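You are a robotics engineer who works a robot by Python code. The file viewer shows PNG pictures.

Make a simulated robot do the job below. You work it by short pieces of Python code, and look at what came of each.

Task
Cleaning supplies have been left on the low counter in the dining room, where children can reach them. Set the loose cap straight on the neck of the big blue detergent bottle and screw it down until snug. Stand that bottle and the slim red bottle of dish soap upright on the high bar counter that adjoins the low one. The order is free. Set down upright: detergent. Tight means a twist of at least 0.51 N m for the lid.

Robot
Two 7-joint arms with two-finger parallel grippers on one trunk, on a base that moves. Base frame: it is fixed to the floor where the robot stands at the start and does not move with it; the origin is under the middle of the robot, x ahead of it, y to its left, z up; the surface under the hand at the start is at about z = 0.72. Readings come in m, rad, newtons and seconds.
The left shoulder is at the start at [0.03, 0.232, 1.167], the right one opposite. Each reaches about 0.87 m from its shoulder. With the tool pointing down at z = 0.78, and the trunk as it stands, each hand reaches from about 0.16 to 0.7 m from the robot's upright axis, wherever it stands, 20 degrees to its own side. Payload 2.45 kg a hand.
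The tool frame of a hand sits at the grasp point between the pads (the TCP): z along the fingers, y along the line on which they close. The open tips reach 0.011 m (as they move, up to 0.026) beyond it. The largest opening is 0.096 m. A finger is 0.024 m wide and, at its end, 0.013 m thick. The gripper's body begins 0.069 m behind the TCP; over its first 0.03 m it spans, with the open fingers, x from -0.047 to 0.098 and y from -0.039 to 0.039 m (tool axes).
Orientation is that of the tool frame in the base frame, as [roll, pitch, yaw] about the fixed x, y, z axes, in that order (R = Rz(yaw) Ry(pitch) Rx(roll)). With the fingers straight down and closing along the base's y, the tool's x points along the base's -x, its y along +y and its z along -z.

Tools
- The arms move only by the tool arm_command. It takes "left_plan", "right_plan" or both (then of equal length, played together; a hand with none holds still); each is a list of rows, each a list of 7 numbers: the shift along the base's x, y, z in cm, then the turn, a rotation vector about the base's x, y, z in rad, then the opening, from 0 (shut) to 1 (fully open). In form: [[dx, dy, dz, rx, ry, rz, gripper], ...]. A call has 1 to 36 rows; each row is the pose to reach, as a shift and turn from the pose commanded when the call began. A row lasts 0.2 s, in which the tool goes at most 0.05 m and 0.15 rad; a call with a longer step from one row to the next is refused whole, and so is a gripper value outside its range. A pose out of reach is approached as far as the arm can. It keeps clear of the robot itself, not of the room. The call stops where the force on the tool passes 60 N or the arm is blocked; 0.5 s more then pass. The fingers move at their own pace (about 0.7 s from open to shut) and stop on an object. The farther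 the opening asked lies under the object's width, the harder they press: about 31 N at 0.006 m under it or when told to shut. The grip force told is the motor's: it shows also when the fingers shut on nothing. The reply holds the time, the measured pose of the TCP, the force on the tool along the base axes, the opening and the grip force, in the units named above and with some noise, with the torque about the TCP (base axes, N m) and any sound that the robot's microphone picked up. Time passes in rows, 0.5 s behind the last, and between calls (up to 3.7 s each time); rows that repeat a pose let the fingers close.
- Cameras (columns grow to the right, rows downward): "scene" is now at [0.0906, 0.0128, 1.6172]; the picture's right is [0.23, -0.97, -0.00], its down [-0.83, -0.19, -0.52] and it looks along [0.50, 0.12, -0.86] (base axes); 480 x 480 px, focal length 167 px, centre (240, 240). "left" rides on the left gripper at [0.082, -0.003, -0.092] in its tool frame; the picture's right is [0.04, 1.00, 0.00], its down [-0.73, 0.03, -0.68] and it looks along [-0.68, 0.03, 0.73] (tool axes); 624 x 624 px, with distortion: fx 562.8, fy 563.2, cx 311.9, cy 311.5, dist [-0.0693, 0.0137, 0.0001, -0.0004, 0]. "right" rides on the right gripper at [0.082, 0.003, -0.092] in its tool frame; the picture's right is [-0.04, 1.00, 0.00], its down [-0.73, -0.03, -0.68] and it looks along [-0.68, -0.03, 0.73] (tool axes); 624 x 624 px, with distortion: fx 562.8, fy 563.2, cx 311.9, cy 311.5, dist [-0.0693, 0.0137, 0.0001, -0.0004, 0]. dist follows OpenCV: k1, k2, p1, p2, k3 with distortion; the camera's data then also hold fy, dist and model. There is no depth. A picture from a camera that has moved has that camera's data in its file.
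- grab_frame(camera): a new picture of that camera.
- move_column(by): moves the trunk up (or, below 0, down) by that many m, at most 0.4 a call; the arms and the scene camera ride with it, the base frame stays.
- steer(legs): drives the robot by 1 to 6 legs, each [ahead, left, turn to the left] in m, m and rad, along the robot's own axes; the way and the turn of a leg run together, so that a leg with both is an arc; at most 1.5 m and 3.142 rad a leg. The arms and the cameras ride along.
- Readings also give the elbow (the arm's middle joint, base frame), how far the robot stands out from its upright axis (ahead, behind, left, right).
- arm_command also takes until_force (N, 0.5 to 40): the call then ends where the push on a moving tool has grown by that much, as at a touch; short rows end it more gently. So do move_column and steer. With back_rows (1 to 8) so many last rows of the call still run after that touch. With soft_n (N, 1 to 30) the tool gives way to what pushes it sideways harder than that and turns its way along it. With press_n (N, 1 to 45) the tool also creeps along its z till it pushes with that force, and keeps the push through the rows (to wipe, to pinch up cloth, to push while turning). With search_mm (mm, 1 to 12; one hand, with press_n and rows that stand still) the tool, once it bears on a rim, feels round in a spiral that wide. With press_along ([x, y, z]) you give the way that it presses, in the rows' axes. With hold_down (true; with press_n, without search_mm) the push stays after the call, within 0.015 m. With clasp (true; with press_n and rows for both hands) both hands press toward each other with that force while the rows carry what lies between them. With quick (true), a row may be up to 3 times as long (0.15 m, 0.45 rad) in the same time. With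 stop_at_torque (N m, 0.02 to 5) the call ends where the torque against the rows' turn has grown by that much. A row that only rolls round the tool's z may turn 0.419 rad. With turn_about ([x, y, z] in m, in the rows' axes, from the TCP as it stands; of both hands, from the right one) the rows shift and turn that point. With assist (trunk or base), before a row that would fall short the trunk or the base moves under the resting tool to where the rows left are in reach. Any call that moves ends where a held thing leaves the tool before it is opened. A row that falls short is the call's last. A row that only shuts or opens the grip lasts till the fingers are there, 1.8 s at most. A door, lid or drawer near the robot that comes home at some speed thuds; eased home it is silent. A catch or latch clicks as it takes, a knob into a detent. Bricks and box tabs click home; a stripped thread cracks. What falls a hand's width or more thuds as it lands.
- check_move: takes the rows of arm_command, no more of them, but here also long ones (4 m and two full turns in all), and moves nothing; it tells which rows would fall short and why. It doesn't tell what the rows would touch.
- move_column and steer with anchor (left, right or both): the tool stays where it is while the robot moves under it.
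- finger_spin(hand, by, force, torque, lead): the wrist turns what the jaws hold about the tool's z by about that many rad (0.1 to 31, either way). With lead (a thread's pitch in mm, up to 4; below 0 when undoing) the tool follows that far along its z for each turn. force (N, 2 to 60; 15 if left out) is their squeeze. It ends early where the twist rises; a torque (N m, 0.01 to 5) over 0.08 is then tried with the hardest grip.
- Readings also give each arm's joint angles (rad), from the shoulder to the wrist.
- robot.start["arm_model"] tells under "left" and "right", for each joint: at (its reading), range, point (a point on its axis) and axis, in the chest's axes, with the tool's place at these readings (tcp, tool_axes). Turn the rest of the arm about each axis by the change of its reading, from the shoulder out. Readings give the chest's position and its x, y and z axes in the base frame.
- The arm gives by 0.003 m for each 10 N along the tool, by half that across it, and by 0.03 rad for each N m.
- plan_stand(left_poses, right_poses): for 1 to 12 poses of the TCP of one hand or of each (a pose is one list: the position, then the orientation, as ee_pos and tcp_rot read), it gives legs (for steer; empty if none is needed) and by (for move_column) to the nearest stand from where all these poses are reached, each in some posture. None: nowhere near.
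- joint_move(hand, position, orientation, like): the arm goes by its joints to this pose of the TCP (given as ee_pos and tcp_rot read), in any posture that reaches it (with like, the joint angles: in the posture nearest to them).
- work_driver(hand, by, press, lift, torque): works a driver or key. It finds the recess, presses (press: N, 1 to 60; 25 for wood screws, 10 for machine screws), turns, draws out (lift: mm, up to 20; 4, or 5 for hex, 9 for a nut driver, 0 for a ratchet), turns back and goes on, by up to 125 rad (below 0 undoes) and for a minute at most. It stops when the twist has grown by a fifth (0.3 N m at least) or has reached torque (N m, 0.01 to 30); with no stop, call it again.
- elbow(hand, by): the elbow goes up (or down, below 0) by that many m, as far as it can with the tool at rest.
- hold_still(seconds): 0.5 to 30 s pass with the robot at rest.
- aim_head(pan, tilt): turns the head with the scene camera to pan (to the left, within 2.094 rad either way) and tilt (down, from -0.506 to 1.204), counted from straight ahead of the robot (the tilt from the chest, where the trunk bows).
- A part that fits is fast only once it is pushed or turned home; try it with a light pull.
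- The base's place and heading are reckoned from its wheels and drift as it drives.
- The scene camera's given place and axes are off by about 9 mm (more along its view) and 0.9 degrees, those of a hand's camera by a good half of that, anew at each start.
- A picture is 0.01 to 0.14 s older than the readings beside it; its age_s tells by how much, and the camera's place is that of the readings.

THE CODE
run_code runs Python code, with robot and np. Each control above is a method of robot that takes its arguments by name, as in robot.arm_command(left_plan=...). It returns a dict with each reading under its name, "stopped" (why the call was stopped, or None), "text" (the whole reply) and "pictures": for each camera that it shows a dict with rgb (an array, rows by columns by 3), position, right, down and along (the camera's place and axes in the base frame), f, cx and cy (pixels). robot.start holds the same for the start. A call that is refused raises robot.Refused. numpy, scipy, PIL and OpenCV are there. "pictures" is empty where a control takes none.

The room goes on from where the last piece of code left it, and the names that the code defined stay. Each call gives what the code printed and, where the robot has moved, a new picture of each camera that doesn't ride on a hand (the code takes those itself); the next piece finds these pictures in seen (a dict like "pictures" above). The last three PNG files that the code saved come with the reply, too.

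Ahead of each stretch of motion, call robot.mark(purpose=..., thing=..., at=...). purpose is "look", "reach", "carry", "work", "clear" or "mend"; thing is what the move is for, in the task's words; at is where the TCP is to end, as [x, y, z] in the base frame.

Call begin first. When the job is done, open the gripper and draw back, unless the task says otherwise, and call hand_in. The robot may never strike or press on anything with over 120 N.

Request:
begin()

```text
The code runs in /workdir/runs/start0.
clock: 0.0
left_ee_pos: [0.5092, -0.0132, 1.1508]
left_tcp_rot: [3.139, -0.001, 3.141]
left_contact_force: [-0.1, 1.0, 0.2]
left_ft_torque: [0.0, -0.03, 0.0]
left_width: 0.0961
left_grasp_force: 0.0
left_joint angles: [1.88, 0.154, -1.367, 1.276, -1.389, 1.873, -1.965]
left_elbow: [0.3575, 0.2546, 1.2588]
right_ee_pos: [0.3377, -0.3702, 1.1686]
right_tcp_rot: [3.141, -0.002, 3.142]
right_contact_force: [0.5, -0.6, 0.3]
right_ft_torque: [0.01, -0.01, -0.02]
right_width: 0.0963
right_grasp_force: 0.0
right_joint angles: [2.222, 1.321, -1.559, 2.059, -1.134, 2.012, -2.304]
right_elbow: [0.1244, -0.561, 1.2314]
trunk travel left (down, up): [-0.335, 0.232]
robot x, y, heading: [0.0005, -0.0005, 0.001]
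stands out: [0.558, 0.276, 0.325, 0.63]
chest position: [0.0155, -0.0037, 1.168]
chest axes: [[0.9986, 0.0001, -0.0537], [0.0, 1.0, 0.0025], [0.0537, -0.0025, 0.9986]]
head pan, tilt: [0.229, 1.025]
at 0 s; pictures: scene
```

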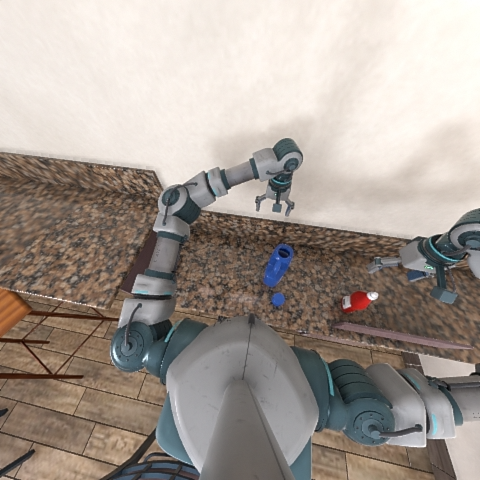

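```python
from PIL import Image
import json
print(robot.start.keys())
print(robot.start['arm_model'])
def show(p,name,scale=1,crop=None):
    im=Image.fromarray(p['rgb'])
    if crop: im=im.crop(crop)
    if scale!=1: im=im.resize((int(im.width*scale),int(im.height*scale)),Image.BICUBIC)
    im.save(name)
P={}
for c in ['scene','left','right']:
    r=robot.grab_frame(camera=c)
    P[c]=r['pictures'][c]
    print(c,{k:v for k,v in P[c].items() if k!='rgb'})
show(P['scene'],'s.png',2.5);show(P['left'],'l.png',1.5);show(P['right'],'r.png',1.5)
```

```text
dict_keys(['stopped', 'text', 'clock', 'left_ee_pos', 'left_tcp_rot', 'left_contact_force', 'left_ft_torque', 'left_width', 'left_grasp_force', 'left_joint angles', 'left_elbow', 'right_ee_pos', 'right_tcp_rot', 'right_contact_force', 'right_ft_torque', 'right_width', 'right_grasp_force', 'right_joint angles', 'right_elbow', 'trunk travel left (down, up)', 'robot x, y, heading', 'stands out', 'chest position', 'chest axes', 'head pan, tilt', 'pictures', 'arm_model'])
{'left': {'at': [1.88007, 0.15324, -1.36572, 1.27601, -1.38963, 1.87221, -1.96472], 'range': [[-1.15192, 2.96706], [-0.40143, 2.56563], [-2.56563, 2.56563], [0.03491, 2.51327], [-2.86234, 2.86234], [-2.00713, 2.00713], [-3.00197, 3.00197]], 'point': [[0.0155, 0.1644, 0.0007], [0.0156, 0.2353, 0.0005], [0.1124, 0.2511, 0.0318], [0.3407, 0.2585, 0.1122], [0.4027, 0.1822, 0.1514], [0.4779, -0.0075, 0.2203], [0.481, -0.0077, 0.1654]], 'axis': [[-0.0001, -1.0, 0.0025], [-0.308, 0.0024, 0.9514], [-0.9403, -0.1533, -0.304], [0.3311, -0.2036, -0.9214], [-0.3491, 0.8807, -0.3201], [0.922, 0.3839, 0.0508], [-0.0564, 0.0034, 0.9984]], 'slides': [False, False, False, False, False, False, False], 'tcp': [0.4896, -0.0082, 0.014], 'tool_axes': [[-0.9984, -0.0001, -0.0564],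 [0.0001, 1.0, -0.0034], [0.0564, -0.0034, -0.9984]]}, 'right': {'at': [2.2225, 1.32209, -1.55788, 2.05914, -1.13359, 2.01289, -2.30418], 'range': [[-1.15192, 2.96706], [-0.40143, 2.56563], [-2.56563, 2.56563], [0.03491, 2.51327], [-2.86234, 2.86234], [-2.00713, 2.00713], [-3.00197, 3.00197]], 'point': [[0.0155, -0.1585, 0.0015], [0.0155, -0.2294, 0.0017], [0.0356, -0.3292, 0.0174], [0.1056, -0.5544, 0.0723], [0.1805, -0.5087, 0.1314], [0.3054, -0.3637, 0.2302], [0.3085, -0.3639, 0.1753]], 'axis': [[-0.0001, -1.0, 0.0025], [0.6095, -0.0021, -0.7928], [0.195, -0.9689, 0.1525], [-0.6193, -0.0011, 0.7851], [0.5801, 0.6731, 0.4586], [-0.7415, 0.6695, -0.0447], [0.0565, -0.0042, -0.9984]], 'slides': [False, False, False, False, False, False, False], 'tcp': [0.3171, -0.3645, 0.0239], 'tool_axes': [[-0.9984, 0.0002, -0.0565], [0.0004, 1.0, -0.0041], [0.0565, -0.0042, -0.9984]]}}
scene {'position': array([0.0906, 0.0128, 1.6172]), 'right': array([ 0.226 , -0.9741, -0.0033]), 'down': array([-0.8347, -0.1919, -0.5161]), 'along': array([ 0.5022,  0.1194, -0.8565]), 'f': 167.1, 'cx': 240.0, 'cy': 240.0, 'age_s': 0.043}
left {'position': array([ 0.426 , -0.0178,  1.2418]), 'right': array([-0.0393,  0.9992,  0.0017]), 'down': array([0.7355, 0.0278, 0.6769]), 'along': array([ 0.6765,  0.0279, -0.736 ]), 'f': 562.8, 'cx': 311.9, 'cy': 311.5, 'fy': 563.2, 'dist': array([-0.0693,  0.0137,  0.0001, -0.0004,  0.    ]), 'model': 'radial', 'age_s': 0.027}
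right {'position': array([ 0.2557, -0.367 ,  1.2611]), 'right': array([4.130e-02, 9.992e-01, 8.000e-04]), 'down': array([ 0.7348, -0.0309,  0.6776]), 'along': array([ 0.6771, -0.0274, -0.7355]), 'f': 562.8, 'cx': 311.9, 'cy': 311.5, 'fy': 563.2, 'dist': array([-0.0693,  0.0137,  0.0001, -0.0004,  0.    ]), 'model': 'radial', 'age_s': 0.042}
at 0 s; pictures: s.png, l.png, r.png
```

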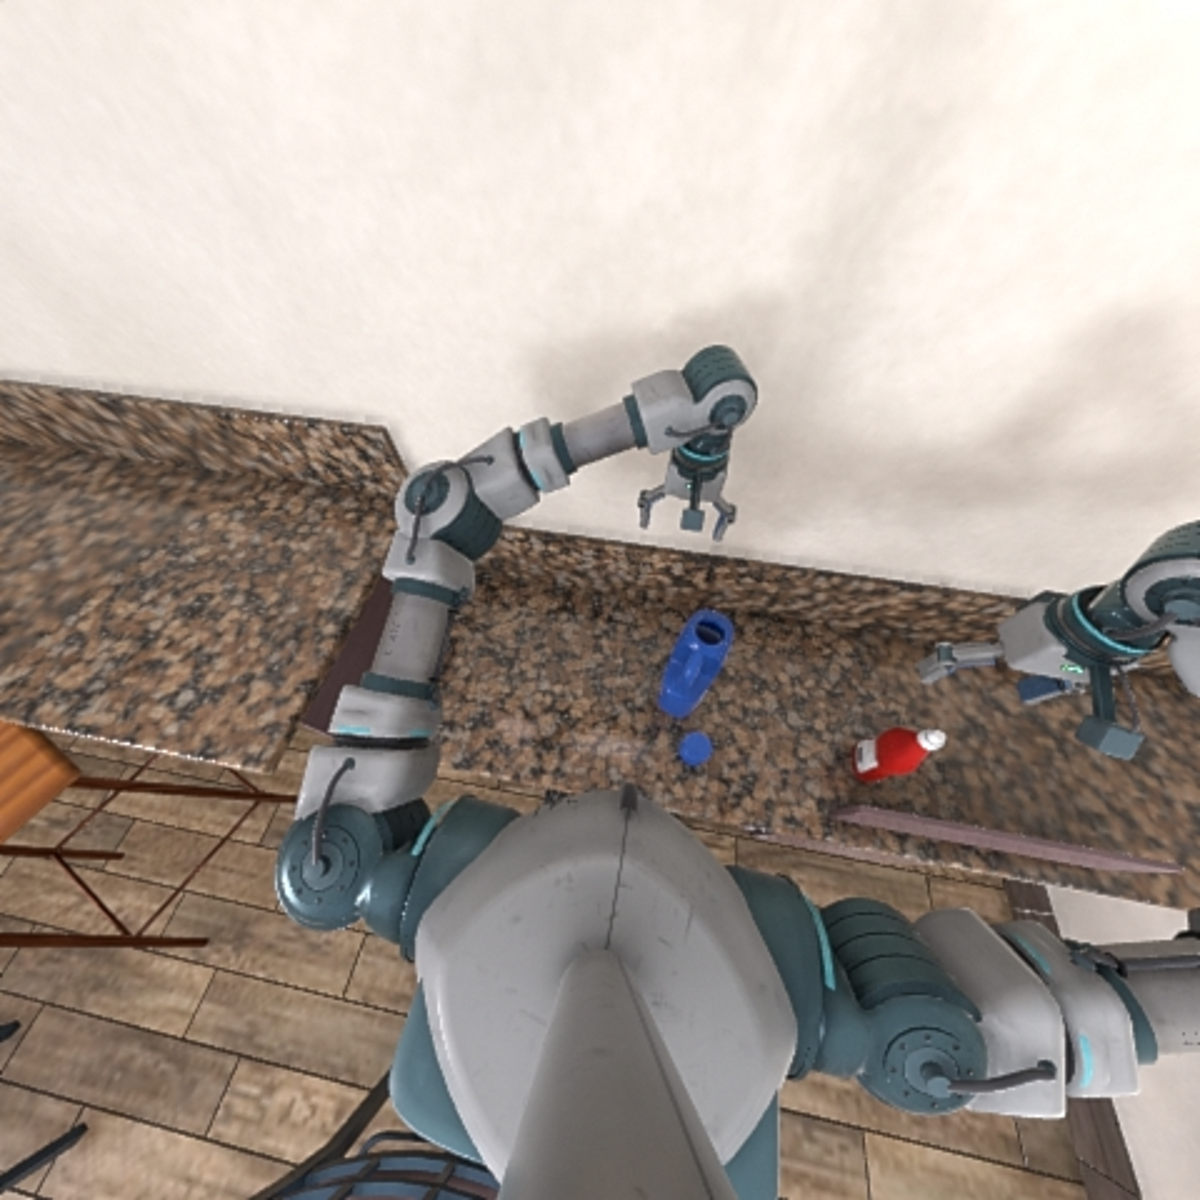

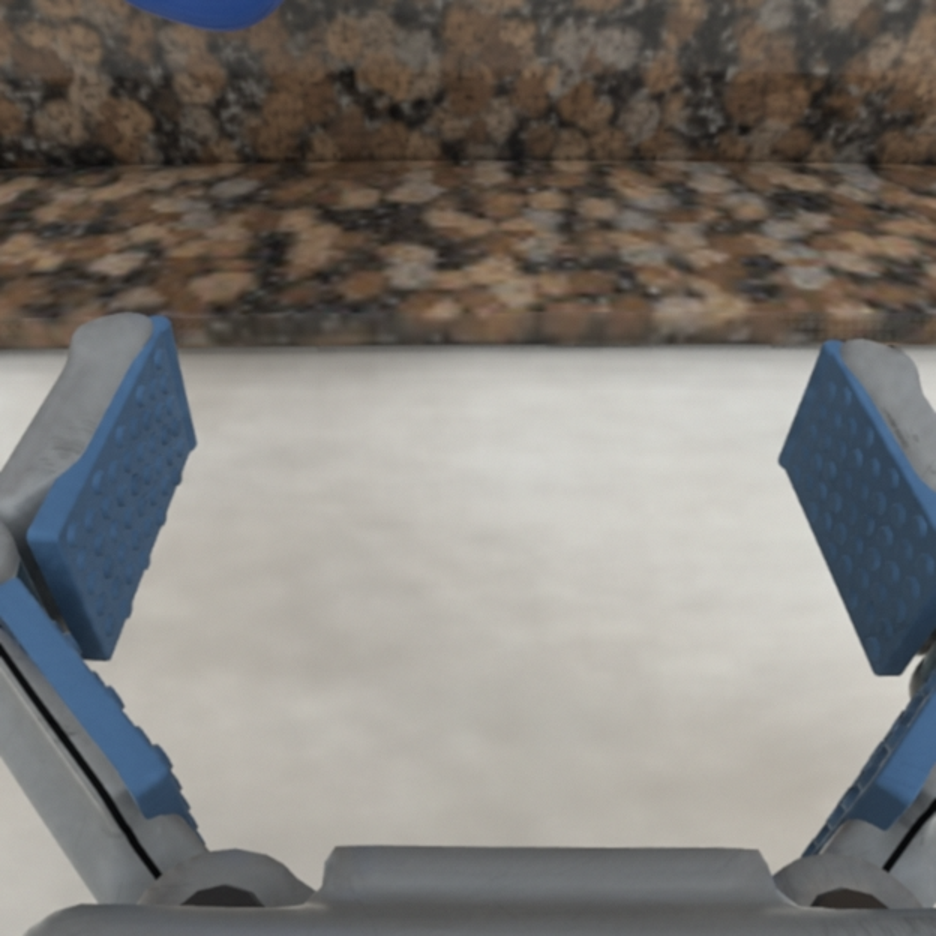

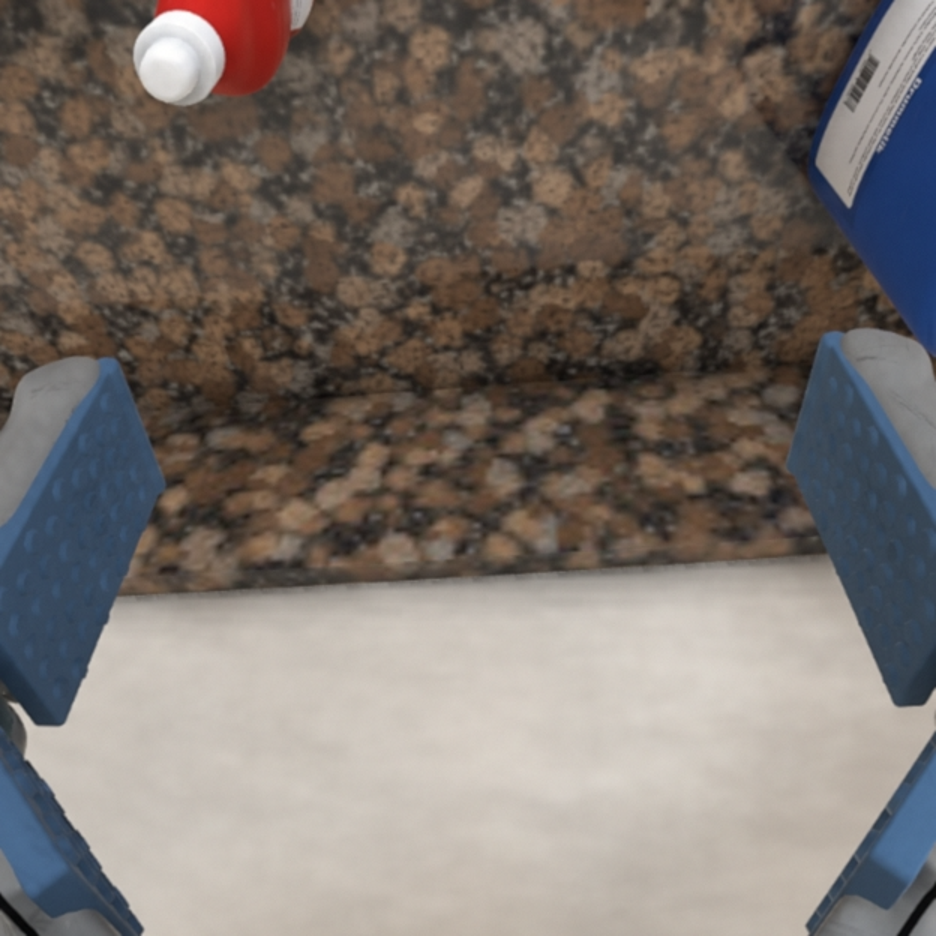

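```python
import cv2
from scipy.spatial.transform import Rotation as Rot
from PIL import ImageDraw
def avg(c,n=8):
    ps=[robot.grab_frame(camera=c)['pictures'][c] for i in range(n)]
    p=dict(ps[-1]); p['rgb']=np.mean([q['rgb'].astype(float) for q in ps],0).round().astype(np.uint8)
    return p
def Kd(p):
    K=np.array([[p['f'],0,p['cx']],[0,p.get('fy',p['f']),p['cy']],[0,0,1.]])
    return K,np.array(p.get('dist',np.zeros(5)),float)
def ray(p,u,v):
    K,d=Kd(p)
    x,y=cv2.undistortPoints(np.array([[[u,v]]],float),K,d)[0,0]
    r=x*np.array(p['right'])+y*np.array(p['down'])+np.array(p['along'])
    return np.array(p['position']),r/np.linalg.norm(r)
def onz(p,u,v,z):
    o,r=ray(p,u,v); return o+r*(z-o[2])/r[2]
def onx(p,u,v,x):
    o,r=ray(p,u,v); return o+r*(x-o[0])/r[0]
def proj(p,X):
    X=np.atleast_2d(X)-np.array(p['position'])
    c=np.stack([X@np.array(p['right']),X@np.array(p['down']),X@np.array(p['along'])],1)
    K,d=Kd(p)
    return cv2.projectPoints(c,np.zeros(3),np.zeros(3),K,d)[0][:,0]
def tri(*obs):
    A=np.zeros((3,3));b=np.zeros(3);rs=[]
    for p,u,v in obs:
        o,r=ray(p,u,v);M=np.eye(3)-np.outer(r,r);A+=M;b+=M@o;rs.append((o,M))
    X=np.linalg.solve(A,b)
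    return X,[float(np.linalg.norm(M@(X-o))) for o,M in rs]
def zoom(p,name,box,scale,step=10,pts=None,gain=1):
    x0,y0,x1,y1=box
    a=np.clip(p['rgb'].astype(float)*gain,0,255).astype(np.uint8)
    im=Image.fromarray(a).crop(box).resize((int((x1-x0)*scale),int((y1-y0)*scale)),Image.BICUBIC)
    d=ImageDraw.Draw(im)
    for x in range((x0+step-1)//step*step,x1,step):
        X=(x-x0+.5)*scale; d.line([X,0,X,8],fill='yellow'); d.text((X+2,8),str(x),fill='yellow')
    for y in range((y0+step-1)//step*step,y1,step):
        Y=(y-y0+.5)*scale; d.line([0,Y,8,Y],fill='yellow'); d.text((10,Y-5),str(y),fill='yellow')
    if pts is not None:
        for u,v in pts:
            X=(u-x0+.5)*scale;Y=(v-y0+.5)*scale
            d.ellipse([X-1.5,Y-1.5,X+1.5,Y+1.5],fill='lime')
    im.save(name)
np.set_printoptions(precision=4,suppress=True)
S0=avg('scene');L0=avg('left',3);R0=avg('right',3)
zoom(S0,'a.png',(250,230,320,320),12)
zoom(S0,'b.png',(320,260,480,380),7)
zoom(S0,'c.png',(0,130,220,350),5)
print(robot.grab_frame(camera='scene')['text'])
```

```text
taken
at 0 s; pictures: a.png, b.png, c.png
```

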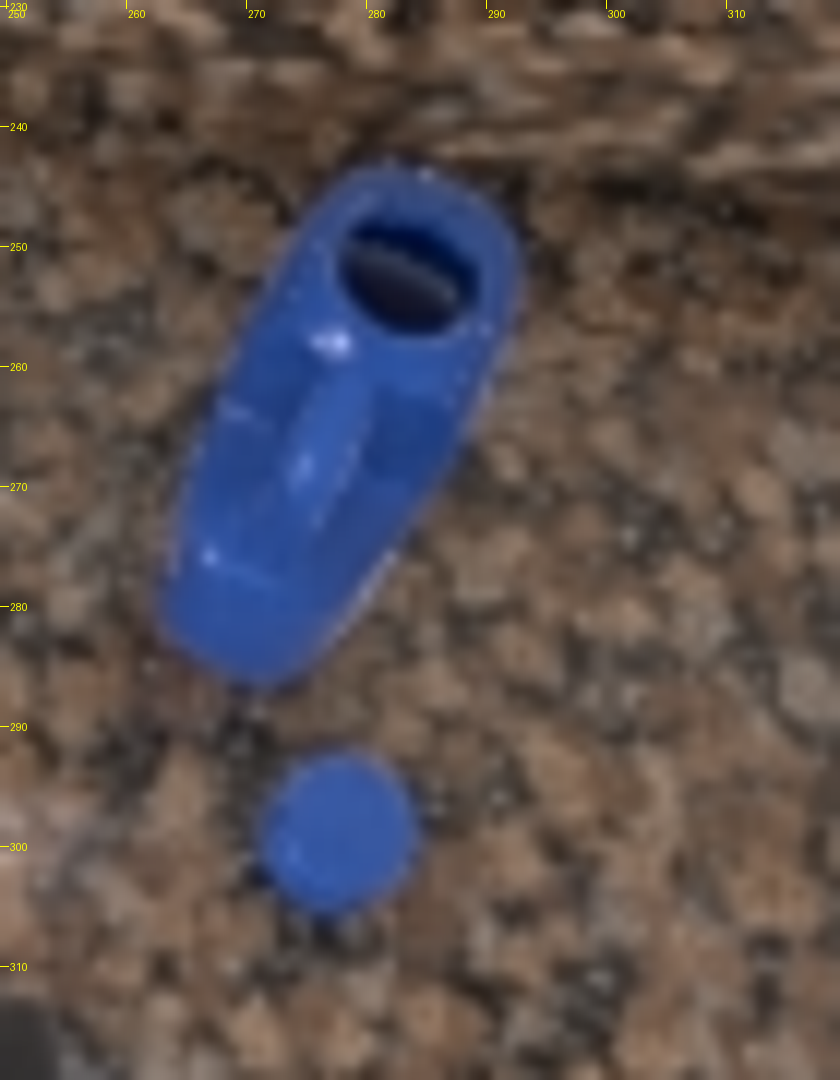

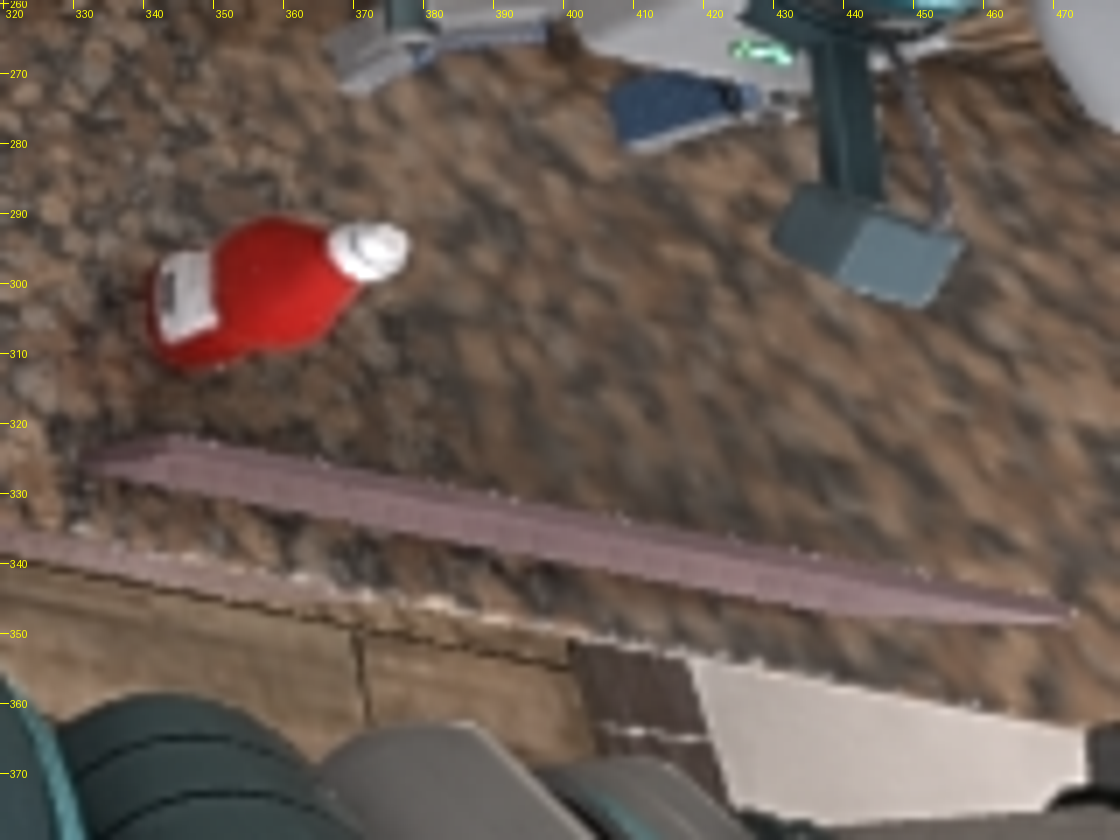

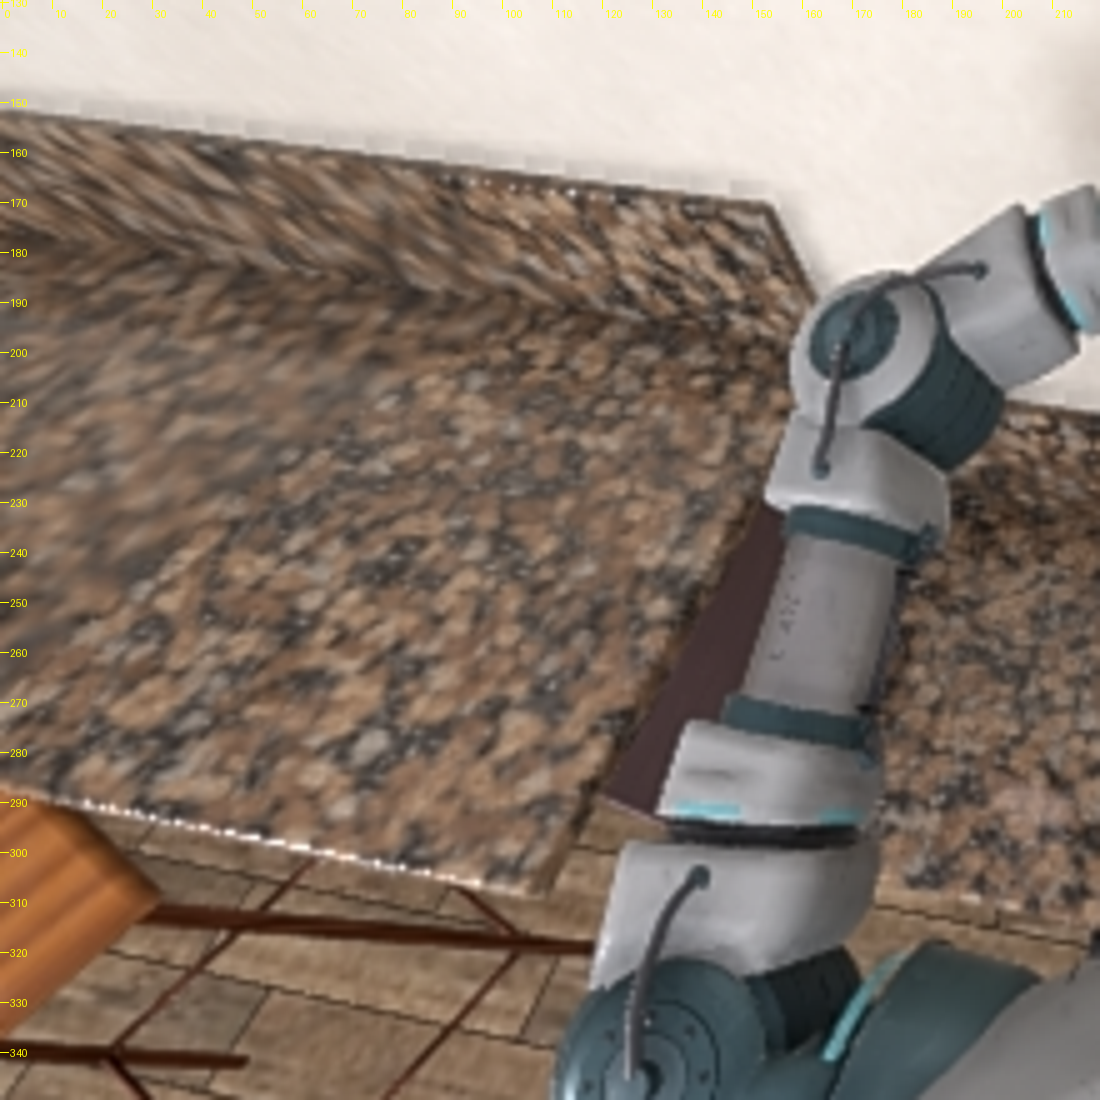

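```python
z0=.72
print('junction L',onz(L0,312,108,z0),onz(L0,600,109,z0),onz(L0,30,111,z0))
print('junction R',onz(R0,312,258,z0),onz(R0,500,246,z0))
xw=onz(L0,312,108,z0)[0]
print('splash top L',onx(L0,312,210,xw),onx(L0,312,231,xw+.02))
print('splash top R',onx(R0,312,373,xw),onx(R0,312,385,xw+.02))
print('scene splash',onx(S0,205,210,xw+.02),onx(S0,400,238,xw+.02))
print('bar splash top',onx(S0,153,170,xw+.02),onx(S0,2,152,xw+.02))
print('bar junction',onx(S0,157,198,xw),onx(S0,2,177,xw),onx(S0,80,187,xw))
print('low front',onz(S0,180,310,z0),onz(S0,400,350,z0),onz(S0,470,363,z0))
for zb in [.9,.95,1.0,1.05,1.08]:
    print(zb,onz(S0,106,308,zb),onz(S0,10,289,zb),onz(S0,151,230,zb))
print('cap',onz(S0,277.5,299,z0+.015))
print('red top',tri((S0,373.5,295.5),(R0,112,45)))
for z in [.9,.95,1.0]: print(onz(S0,283.5,252.7,z))
print(onz(S0,269,286,z0))
zoom(R0,'a.png',(60,0,260,120),5,20);zoom(R0,'b.png',(474,0,624,260),4,20,gain=1.5)
```

```text
junction L [ 0.6428 -0.0082  0.72  ] [0.6294 0.27   0.72  ] [ 0.653  -0.2805  0.72  ]
junction R [ 0.6665 -0.3834  0.72  ] [ 0.6574 -0.159   0.72  ]
splash top L [ 0.6428 -0.0086  0.8996] [ 0.6628 -0.0078  0.8966]
splash top R [ 0.6428 -0.3826  0.9231] [ 0.6628 -0.3835  0.9204]
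scene splash [0.6628 0.3514 0.8951] [ 0.6628 -0.6241  0.9469]
bar splash top [0.6628 0.5637 1.1195] [0.6628 1.4969 1.0818]
bar junction [0.6428 0.6126 0.9496] [0.6428 1.7743 0.8841] [0.6428 1.1291 0.9255]
low front [0.1504 0.3383 0.72  ] [ 0.2171 -0.6901  0.72  ] [ 0.2344 -0.9724  0.72  ]
0.9 [0.078  0.5672 0.9   ] [0.0523 1.0164 0.9   ] [0.4665 0.5784 0.9   ]
0.95 [0.0789 0.5286 0.95  ] [0.0549 0.9464 0.95  ] [0.4403 0.539  0.95  ]
1.0 [0.0797 0.4899 1.    ] [0.0576 0.8764 1.    ] [0.4141 0.4995 1.    ]
1.05 [0.0806 0.4513 1.05  ] [0.0603 0.8065 1.05  ] [0.3879 0.4601 1.05  ]
1.08 [0.0812 0.4281 1.08  ] [0.0619 0.7645 1.08  ] [0.3721 0.4364 1.08  ]
cap [ 0.3097 -0.1289  0.735 ]
red top (array([ 0.3678, -0.4946,  0.8951]), [0.006889668027959466, 0.006889668027959472])
[ 0.4886 -0.1062  0.9   ]
[ 0.4609 -0.0979  0.95  ]
[ 0.4331 -0.0896  1.    ]
[ 0.3704 -0.0792  0.72  ]
at 0 s; pictures: a.png, b.png
```

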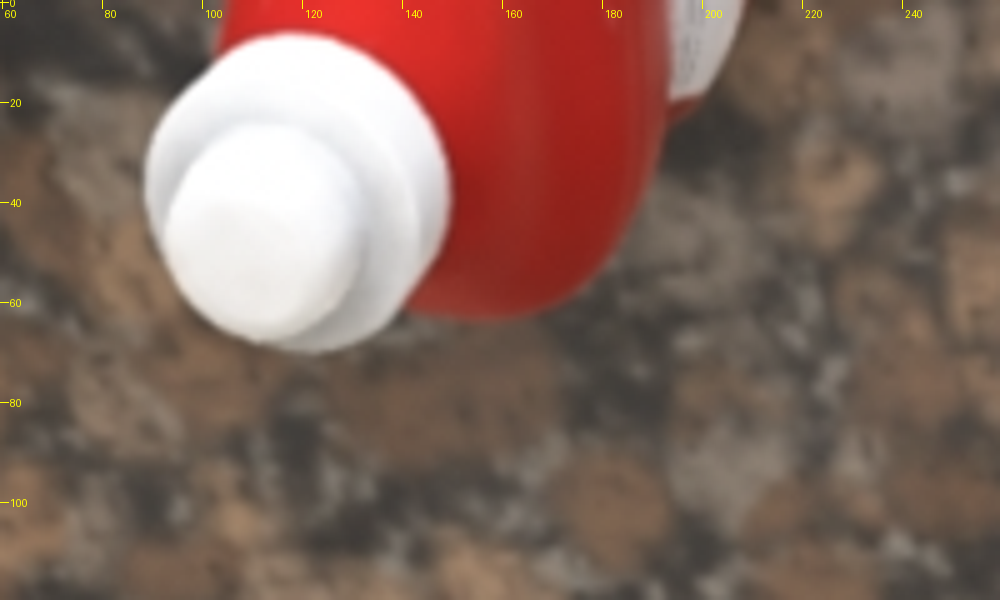

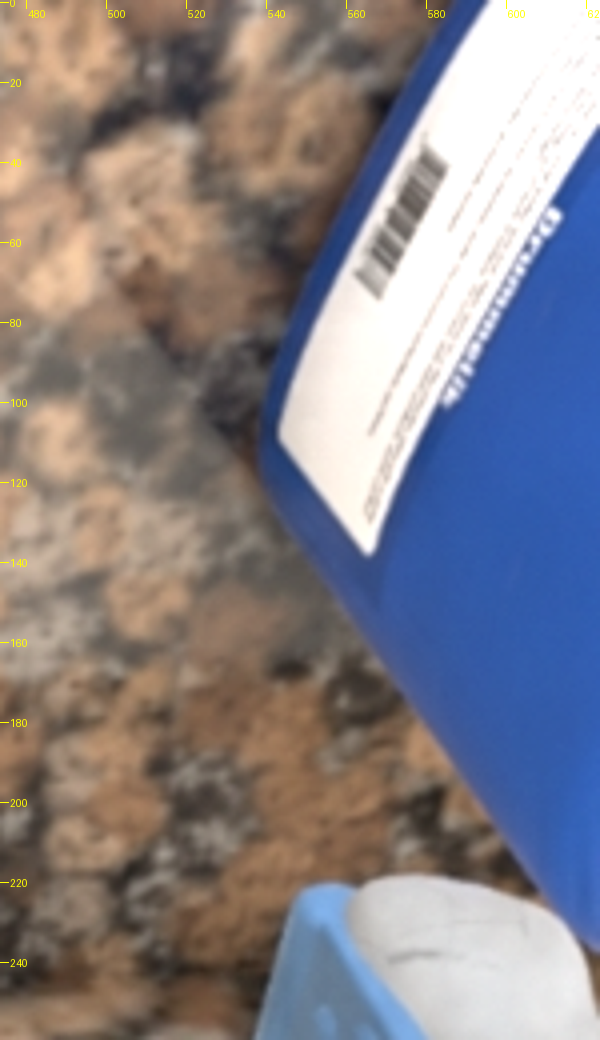

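```python
robot.mark(purpose="look",thing="high bar counter",at=[0.509,-0.013,1.151])
r=robot.aim_head(pan=1.45,tilt=0.95); print(r['text'])
S1=avg('scene'); show(S1,'a.png',2.5)
print({k:v for k,v in S1.items() if k!='rgb'})
```

```text
clock: 1.8
left_ee_pos: [0.5094, -0.0133, 1.1508]
left_tcp_rot: [3.138, -0.001, 3.141]
left_contact_force: [-0.1, 0.3, -1.0]
left_ft_torque: [0.03, 0.03, -0.02]
left_width: 0.0961
left_grasp_force: 0.0
left_joint angles: [1.88, 0.152, -1.367, 1.272, -1.389, 1.873, -1.967]
left_elbow: [0.3575, 0.2546, 1.2588]
right_ee_pos: [0.3376, -0.3702, 1.1689]
right_tcp_rot: [3.141, -0.002, 3.142]
right_contact_force: [-0.1, 0.4, 0.3]
right_ft_torque: [0.0, 0.04, -0.03]
right_width: 0.0963
right_grasp_force: 0.1
right_joint angles: [2.222, 1.321, -1.557, 2.058, -1.133, 2.014, -2.304]
right_elbow: [0.1242, -0.5547, 1.2328]
trunk travel left (down, up): [-0.335, 0.232]
robot x, y, heading: [0.0005, -0.0005, 0.001]
stands out: [0.559, 0.276, 0.324, 0.63]
chest position: [0.0155, -0.0036, 1.168]
chest axes: [[0.9986, 0.0001, -0.0537], [0.0, 1.0, 0.0025], [0.0537, -0.0025, 0.9986]]
head pan, tilt: [1.45, 0.948]
{'position': array([0.0275, 0.0757, 1.6236]), 'right': array([ 0.9927, -0.1203, -0.004 ]), 'down': array([-0.0999, -0.8049, -0.585 ]), 'along': array([ 0.0671,  0.5811, -0.811 ]), 'f': 167.1, 'cx': 240.0, 'cy': 240.0, 'age_s': 0.022}
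at 2 s; pictures: scene, a.png
```

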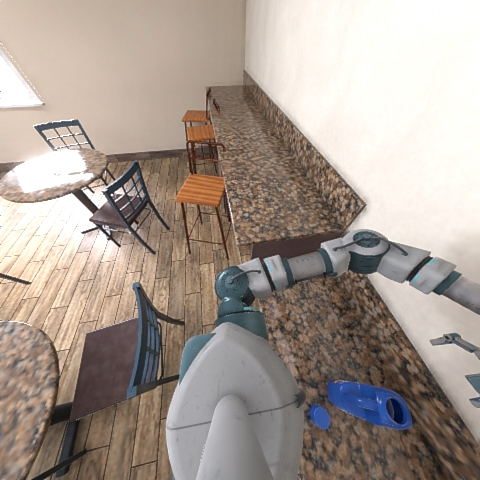

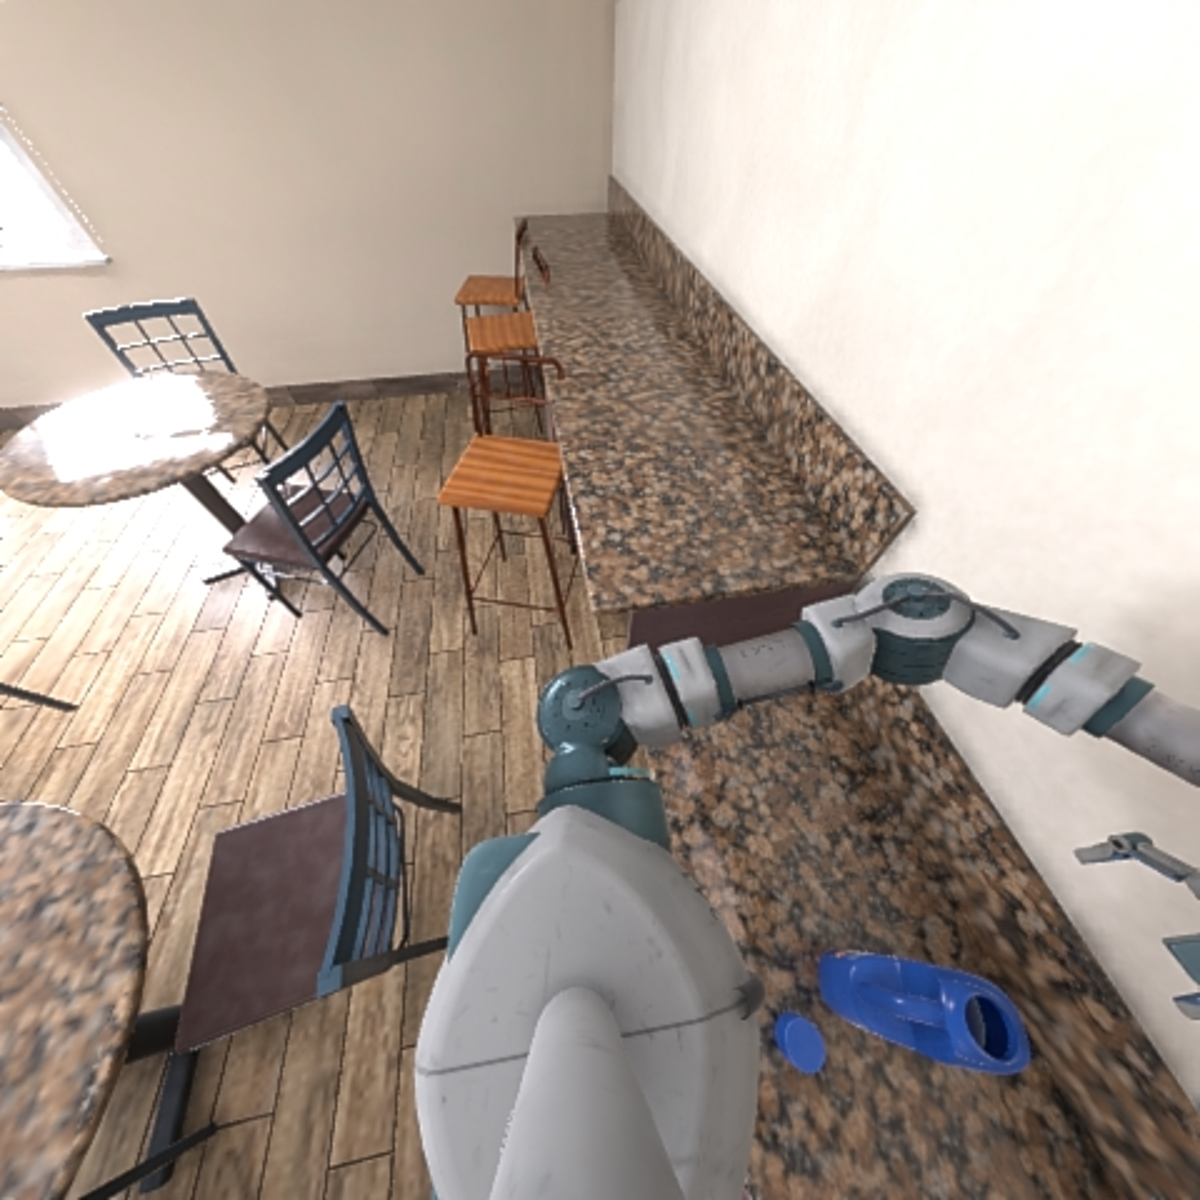

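```python
zoom(S1,'a.png',(300,365,420,445),10,gain=1.3)
zoom(S1,'b.png',(220,180,380,290),7)
zoom(L0,'c.png',(60,0,220,60),6,gain=1.4)
```

```text
at 2 s; pictures: a.png, b.png, c.png
```

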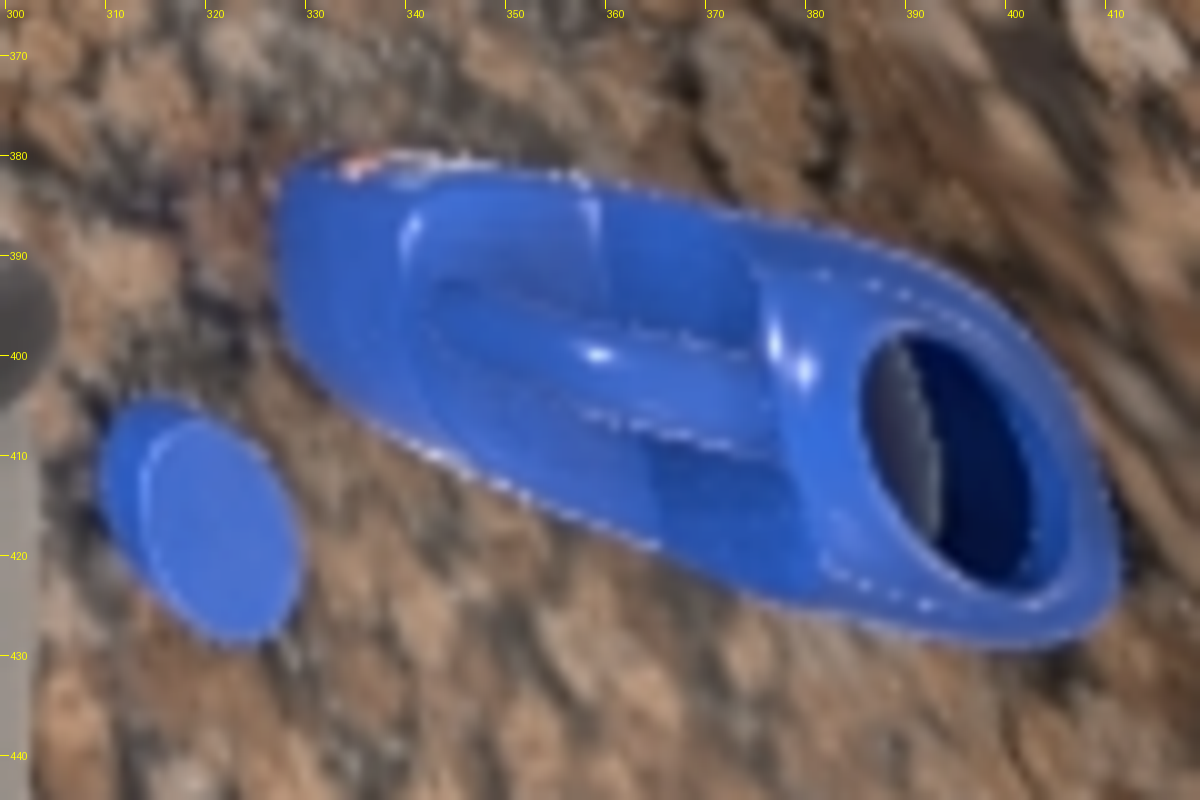

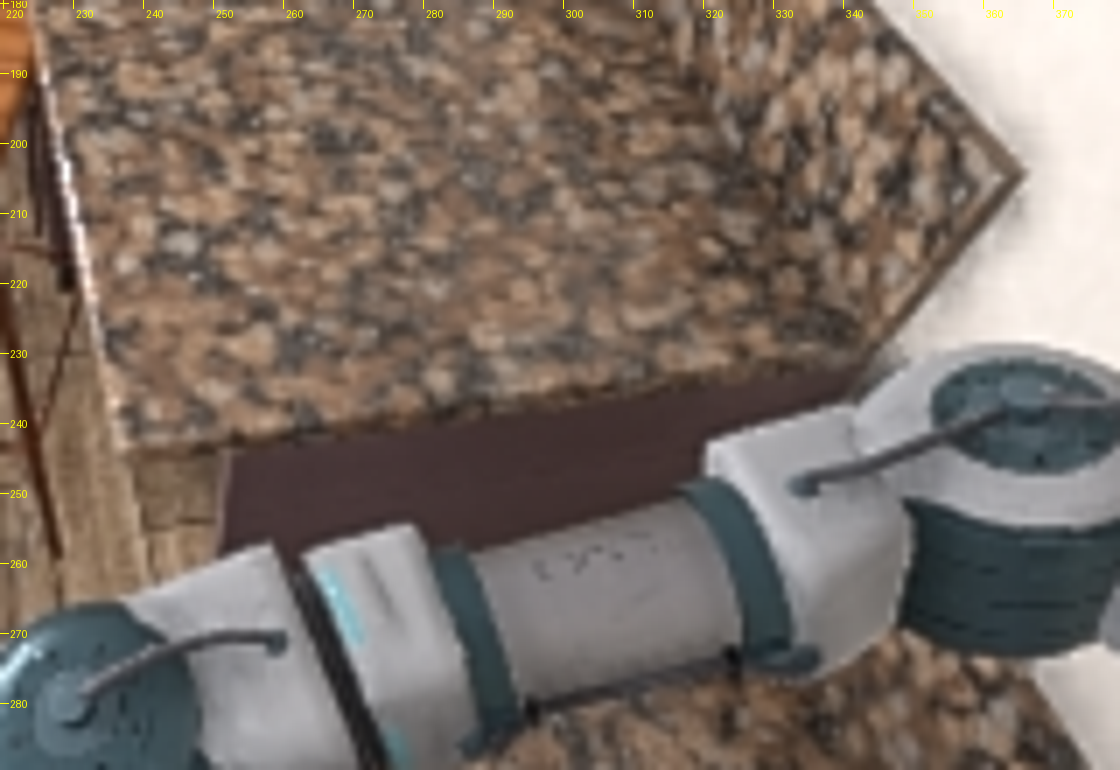

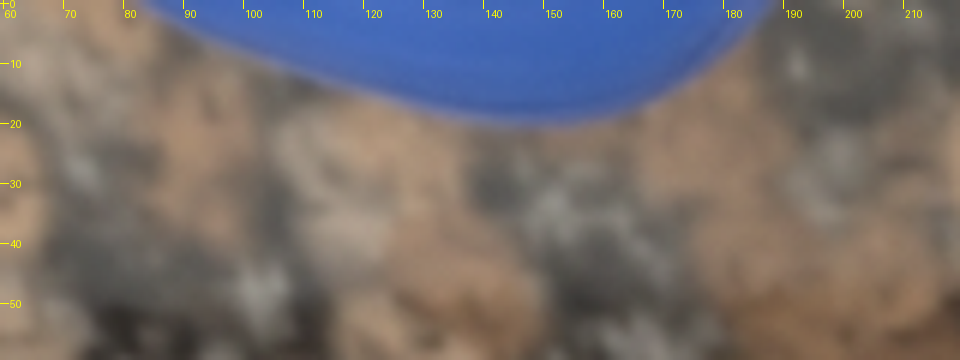

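```python
from scipy.optimize import least_squares
def projn(p,X):
    X=np.asarray(X)-np.array(p['position'])
    z=X@np.array(p['along']); zz=np.maximum(z,1e-3)
    x=X@np.array(p['right'])/zz; y=X@np.array(p['down'])/zz
    d=np.array(p.get('dist',np.zeros(5)));r2=x*x+y*y
    k=1+d[0]*r2+d[1]*r2*r2
    xd=x*k+2*d[2]*x*y+d[3]*(r2+2*x*x); yd=y*k+d[2]*(r2+2*y*y)+2*d[3]*x*y
    return np.stack([p['f']*xd+p['cx'],p.get('fy',p['f'])*yd+p['cy']],-1)
def rays(p,uv):
    K,d=Kd(p)
    xy=cv2.undistortPoints(np.array(uv,float).reshape(-1,1,2),K,d)[:,0]
    r=xy[:,:1]*np.array(p['right'])+xy[:,1:]*np.array(p['down'])+np.array(p['along'])
    return r/np.linalg.norm(r,axis=1,keepdims=True)
def onzs(p,uv,z):
    r=rays(p,uv);o=np.array(p['position']);return o+r*((z-o[2])/r[:,2:])
def ortho(p,z,xr,yr,res):
    xs=np.arange(xr[1],xr[0],-res); ys=np.arange(yr[1],yr[0],-res)
    G=np.stack(list(np.meshgrid(xs,ys,indexing='ij'))+[np.full((len(xs),len(ys)),z)],-1)
    uv=projn(p,G).astype(np.float32)
    h,w=p['rgb'].shape[:2]
    m=(uv[...,0]>0)&(uv[...,0]<w-1)&(uv[...,1]>0)&(uv[...,1]<h-1)
    return cv2.remap(p['rgb'],uv[...,0],uv[...,1],cv2.INTER_CUBIC),m,G
def match(pa,pb,z,xr,yr,res=.002,half=20,srch=20,blur=1.2,thr=.72,step=None):
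    A,ma,G=ortho(pa,z,xr,yr,res);B,mb,_=ortho(pb,z,xr,yr,res)
    def pre(I):
        g=I[...,0].astype(np.float32); return cv2.GaussianBlur(g,(0,0),blur)-cv2.GaussianBlur(g,(0,0),blur*6)
    A=pre(A);B=pre(B);out=[];s=half+srch;step=step or half
    for i in range(s,A.shape[0]-s,step):
        for j in range(s,A.shape[1]-s,step):
            if not ma[i-half:i+half+1,j-half:j+half+1].all():continue
            c=cv2.matchTemplate(B[i-s:i+s+1,j-s:j+s+1],A[i-half:i+half+1,j-half:j+half+1],cv2.TM_CCOEFF_NORMED)
            a,b=np.unravel_index(c.argmax(),c.shape)
            if c[a,b]<thr or a in(0,2*srch) or b in (0,2*srch):continue
            c2=c.copy();c2[max(0,a-6):a+7,max(0,b-6):b+7]=-1
            if c2.max()>c[a,b]-.2:continue
            ii=i+a-srch;jj=j+b-srch
            if not mb[ii-half:ii+half+1,jj-half:jj+half+1].all():continue
            da=(c[a-1,b]-c[a+1,b])/(2*(c[a-1,b]-2*c[a,b]+c[a+1,b]));db=(c[a,b-1]-c[a,b+1])/(2*(c[a,b-1]-2*c[a,b]+c[a,b+1]))
            Xa=G[i,j];Xb=Xa-np.array([a-srch+da,b-srch+db,0])*res
            out.append(np.r_[projn(pa,Xa),projn(pb,Xb)])
    return np.array(out).reshape(-1,4)
S0['cam']=S1['cam']='scene';L0['cam']='left';R0['cam']='right'
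MS=[]
def addm(pa,pb,pl,z,xr,yr,**k):
    m=match(pa,pb,z,xr,yr,**k);print(pa['cam'],pb['cam'],pl,len(m))
    if len(m):MS.append((pa,pb,pl,m))
addm(S0,S1,'low',.72,(.1,.72),(-.4,.5))
addm(S0,R0,'low',.72,(.2,.74),(-.8,0))
addm(S1,R0,'low',.72,(.2,.74),(-.8,0))
addm(S0,L0,'low',.72,(.42,.74),(-.4,.4),half=15,step=10)
addm(S1,L0,'low',.72,(.42,.74),(-.4,.4),half=15,step=10)
addm(S0,S1,'bar',.95,(.02,.66),(.48,1.2))
addm(S0,S1,'floor',0,(-.6,.3),(.3,1.5),res=.005,thr=.6)
CI={'scene':0,'left':6,'right':12}
def corr(p,x=None):
    x=CAL if x is None else x
    v=x[CI[p['cam']]:CI[p['cam']]+6]
    R=np.stack([p['right'],p['down'],p['along']],1)
    q=dict(p);q['position']=np.array(p['position'])+R@v[3:]
    R2=R@Rot.from_rotvec(v[:3]).as_matrix();q['right'],q['down'],q['along']=R2.T
    return q
def resid(x,split=False):
    zs={'low':x[18],'bar':x[19],'floor':0};out=[]
    for pa,pb,pl,m in MS:
        a=onzs(corr(pa,x),m[:,:2],zs[pl]);b=onzs(corr(pb,x),m[:,2:],zs[pl])
        sg=.003 if pl=='floor' else (.001 if 'scene' in(pa['cam'],pb['cam']) else .0006)
        out.append(((a-b)[:,:2]/sg).ravel())
    if split:return out
    s=np.r_[[.009]*3,.005,.005,.008]
    out+= [x[:18]/np.r_[s,s*.55,s*.55],[(x[18]-.72)/.005]]
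    return np.concatenate(out)
CAL=np.r_[np.zeros(18),.72,.95]
def calib():
    global CAL
    s=least_squares(resid,CAL,loss='soft_l1',f_scale=1.5,x_scale=.01);CAL=s.x
    print(CAL[:18].reshape(3,6),CAL[18:]);print('sd',np.sqrt(np.diag(np.linalg.inv(s.jac.T@s.jac))))
    print([round(float(np.median(abs(o))),2) for o in resid(CAL,True)])
calib()
s0,s1,l0,r0=map(corr,(S0,S1,L0,R0))
print('neck',tri((s0,283.5,252.7),(s1,396,410.7)))
print('cap',tri((s0,278.3,297.7),(s1,321.5,417.7)))
print('red',tri((s0,374,295.5),(r0,109,52)))
print('barcorner',tri((s0,106,308),(s1,236,242.5)))
print('barsplash',tri((s0,154,169.5),(s1,366,204)))
```

```text
scene scene low 141
scene right low 54
scene right low 7
scene left low 59
scene left low 55
scene scene bar 161
scene scene floor 8
[[-0.0002  0.0106 -0.0002 -0.0028  0.015  -0.0011]
 [-0.0048  0.0091 -0.0022 -0.0027 -0.0018 -0.0085]
 [ 0.0046  0.0019  0.0027  0.006  -0.0018  0.0038]] [0.7324 0.9627]
sd [0.0003 0.0019 0.0028 0.0004 0.0022 0.0028 0.005  0.0036 0.0024 0.0019
 0.0026 0.0039 0.0032 0.0034 0.0027 0.0035 0.0024 0.0034 0.0062 0.0051]
[0.43, 0.24, 0.38, 0.41, 0.36, 0.29, 0.76]
neck (array([ 0.4189, -0.096 ,  0.9982]), [0.0010158514840106613, 0.0010158514840106806])
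cap (array([ 0.2918, -0.1346,  0.7745]), [0.0012279592189594441, 0.0012279592189593951])
red (array([ 0.3509, -0.4801,  0.9257]), [0.003517558524091946, 0.0035175585240919947])
barcorner (array([0.07  , 0.5909, 0.8527]), [0.0033053403928134965, 0.0033053403928132996])
barsplash (array([0.6738, 0.5685, 1.0935]), [0.0010090997581600246, 0.0010090997581597954])
at 2 s; pictures: none, as the robot has not moved
```

```python
def plan(p,z,xr,yr,res,name,step=.1):
    I,m,G=ortho(p,z,xr,yr,res);im=Image.fromarray(I);d=ImageDraw.Draw(im,'RGBA')
    for x in np.arange(np.ceil(xr[0]/step)*step,xr[1],step):
        v=(xr[1]-x)/res;d.line([0,v,im.width,v],fill=(255,255,0,70));d.text((2,v),'%.2f'%x,fill='yellow')
    for y in np.arange(np.ceil(yr[0]/step)*step,yr[1],step):
        u=(yr[1]-y)/res;d.line([u,0,u,im.height],fill=(255,255,0,70));d.text((u+2,2),'%.2f'%y,fill='yellow')
    im.save(name)
plan(s1,.9627,(-.6,.8),(-.5,1.5),.0015,'a.png')
plan(s0,.7324,(0,.8),(-1.1,.6),.0012,'b.png')
plan(s1,0,(-1,.6),(-.6,1.6),.002,'c.png')
for uv in [(385.3,405),(406.5,418),(390,397.5),(402,423.7)]: print(onz(s1,*uv,.998))
for uv in [(313.5,413),(329.8,422),(319,406),(324,429)]: print(onz(s1,*uv,.772))
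for uv in [(309.5,412),(315,404)]: print(onz(s1,*uv,.7324))
print('base near end',[onz(s1,*uv,.7324) for uv in [(329,381),(327,390),(329,400)]])
print([onz(s0,*uv,.7324) for uv in [(263,281),(267,285),(273,286.5)]])
print('base right',[onz(r0,*uv,.7324) for uv in [(587,0),(570,28),(552,62),(540,95),(538,115)]])
print('handle',tri((s0,274.7,268.3),(s1,359.3,399.8)))
print('ledge corner',tri((s0,267,275.7),(s1,340.3,388)),tri((s0,269,263.5),(s1,358.5,385.5)))
```

```text
[ 0.3987 -0.0818  0.998 ]
[ 0.4379 -0.1112  0.998 ]
[ 0.4207 -0.0698  0.998 ]
[ 0.4193 -0.1191  0.998 ]
[ 0.2681 -0.1212  0.772 ]
[ 0.3162 -0.1498  0.772 ]
[ 0.2948 -0.1066  0.772 ]
[ 0.2891 -0.163   0.772 ]
[ 0.2657 -0.1255  0.7324]
[ 0.2946 -0.1073  0.7324]
base near end [array([ 0.3771, -0.05  ,  0.7324]), array([ 0.3573, -0.075 ,  0.7324]), array([ 0.3526, -0.1035,  0.7324])]
[array([ 0.3718, -0.0522,  0.7324]), array([ 0.3552, -0.0761,  0.7324]), array([ 0.3544, -0.108 ,  0.7324])]
base right [array([ 0.384 , -0.127 ,  0.7324]), array([ 0.407 , -0.1364,  0.7324]), array([ 0.4366, -0.146 ,  0.7324]), array([ 0.4674, -0.1506,  0.7324]), array([ 0.4873, -0.1482,  0.7324])]
handle (array([ 0.3822, -0.0821,  0.9056]), [0.0004868642638197149, 0.00048686426381968885])
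ledge corner (array([ 0.3658, -0.0592,  0.8386]), [0.00013316954361540558, 0.00013316954361544808]) (array([ 0.4199, -0.0576,  0.8625]), [0.00035604529995569313, 0.00035604529995572447])
at 2 s; pictures: a.png, b.png, c.png
```

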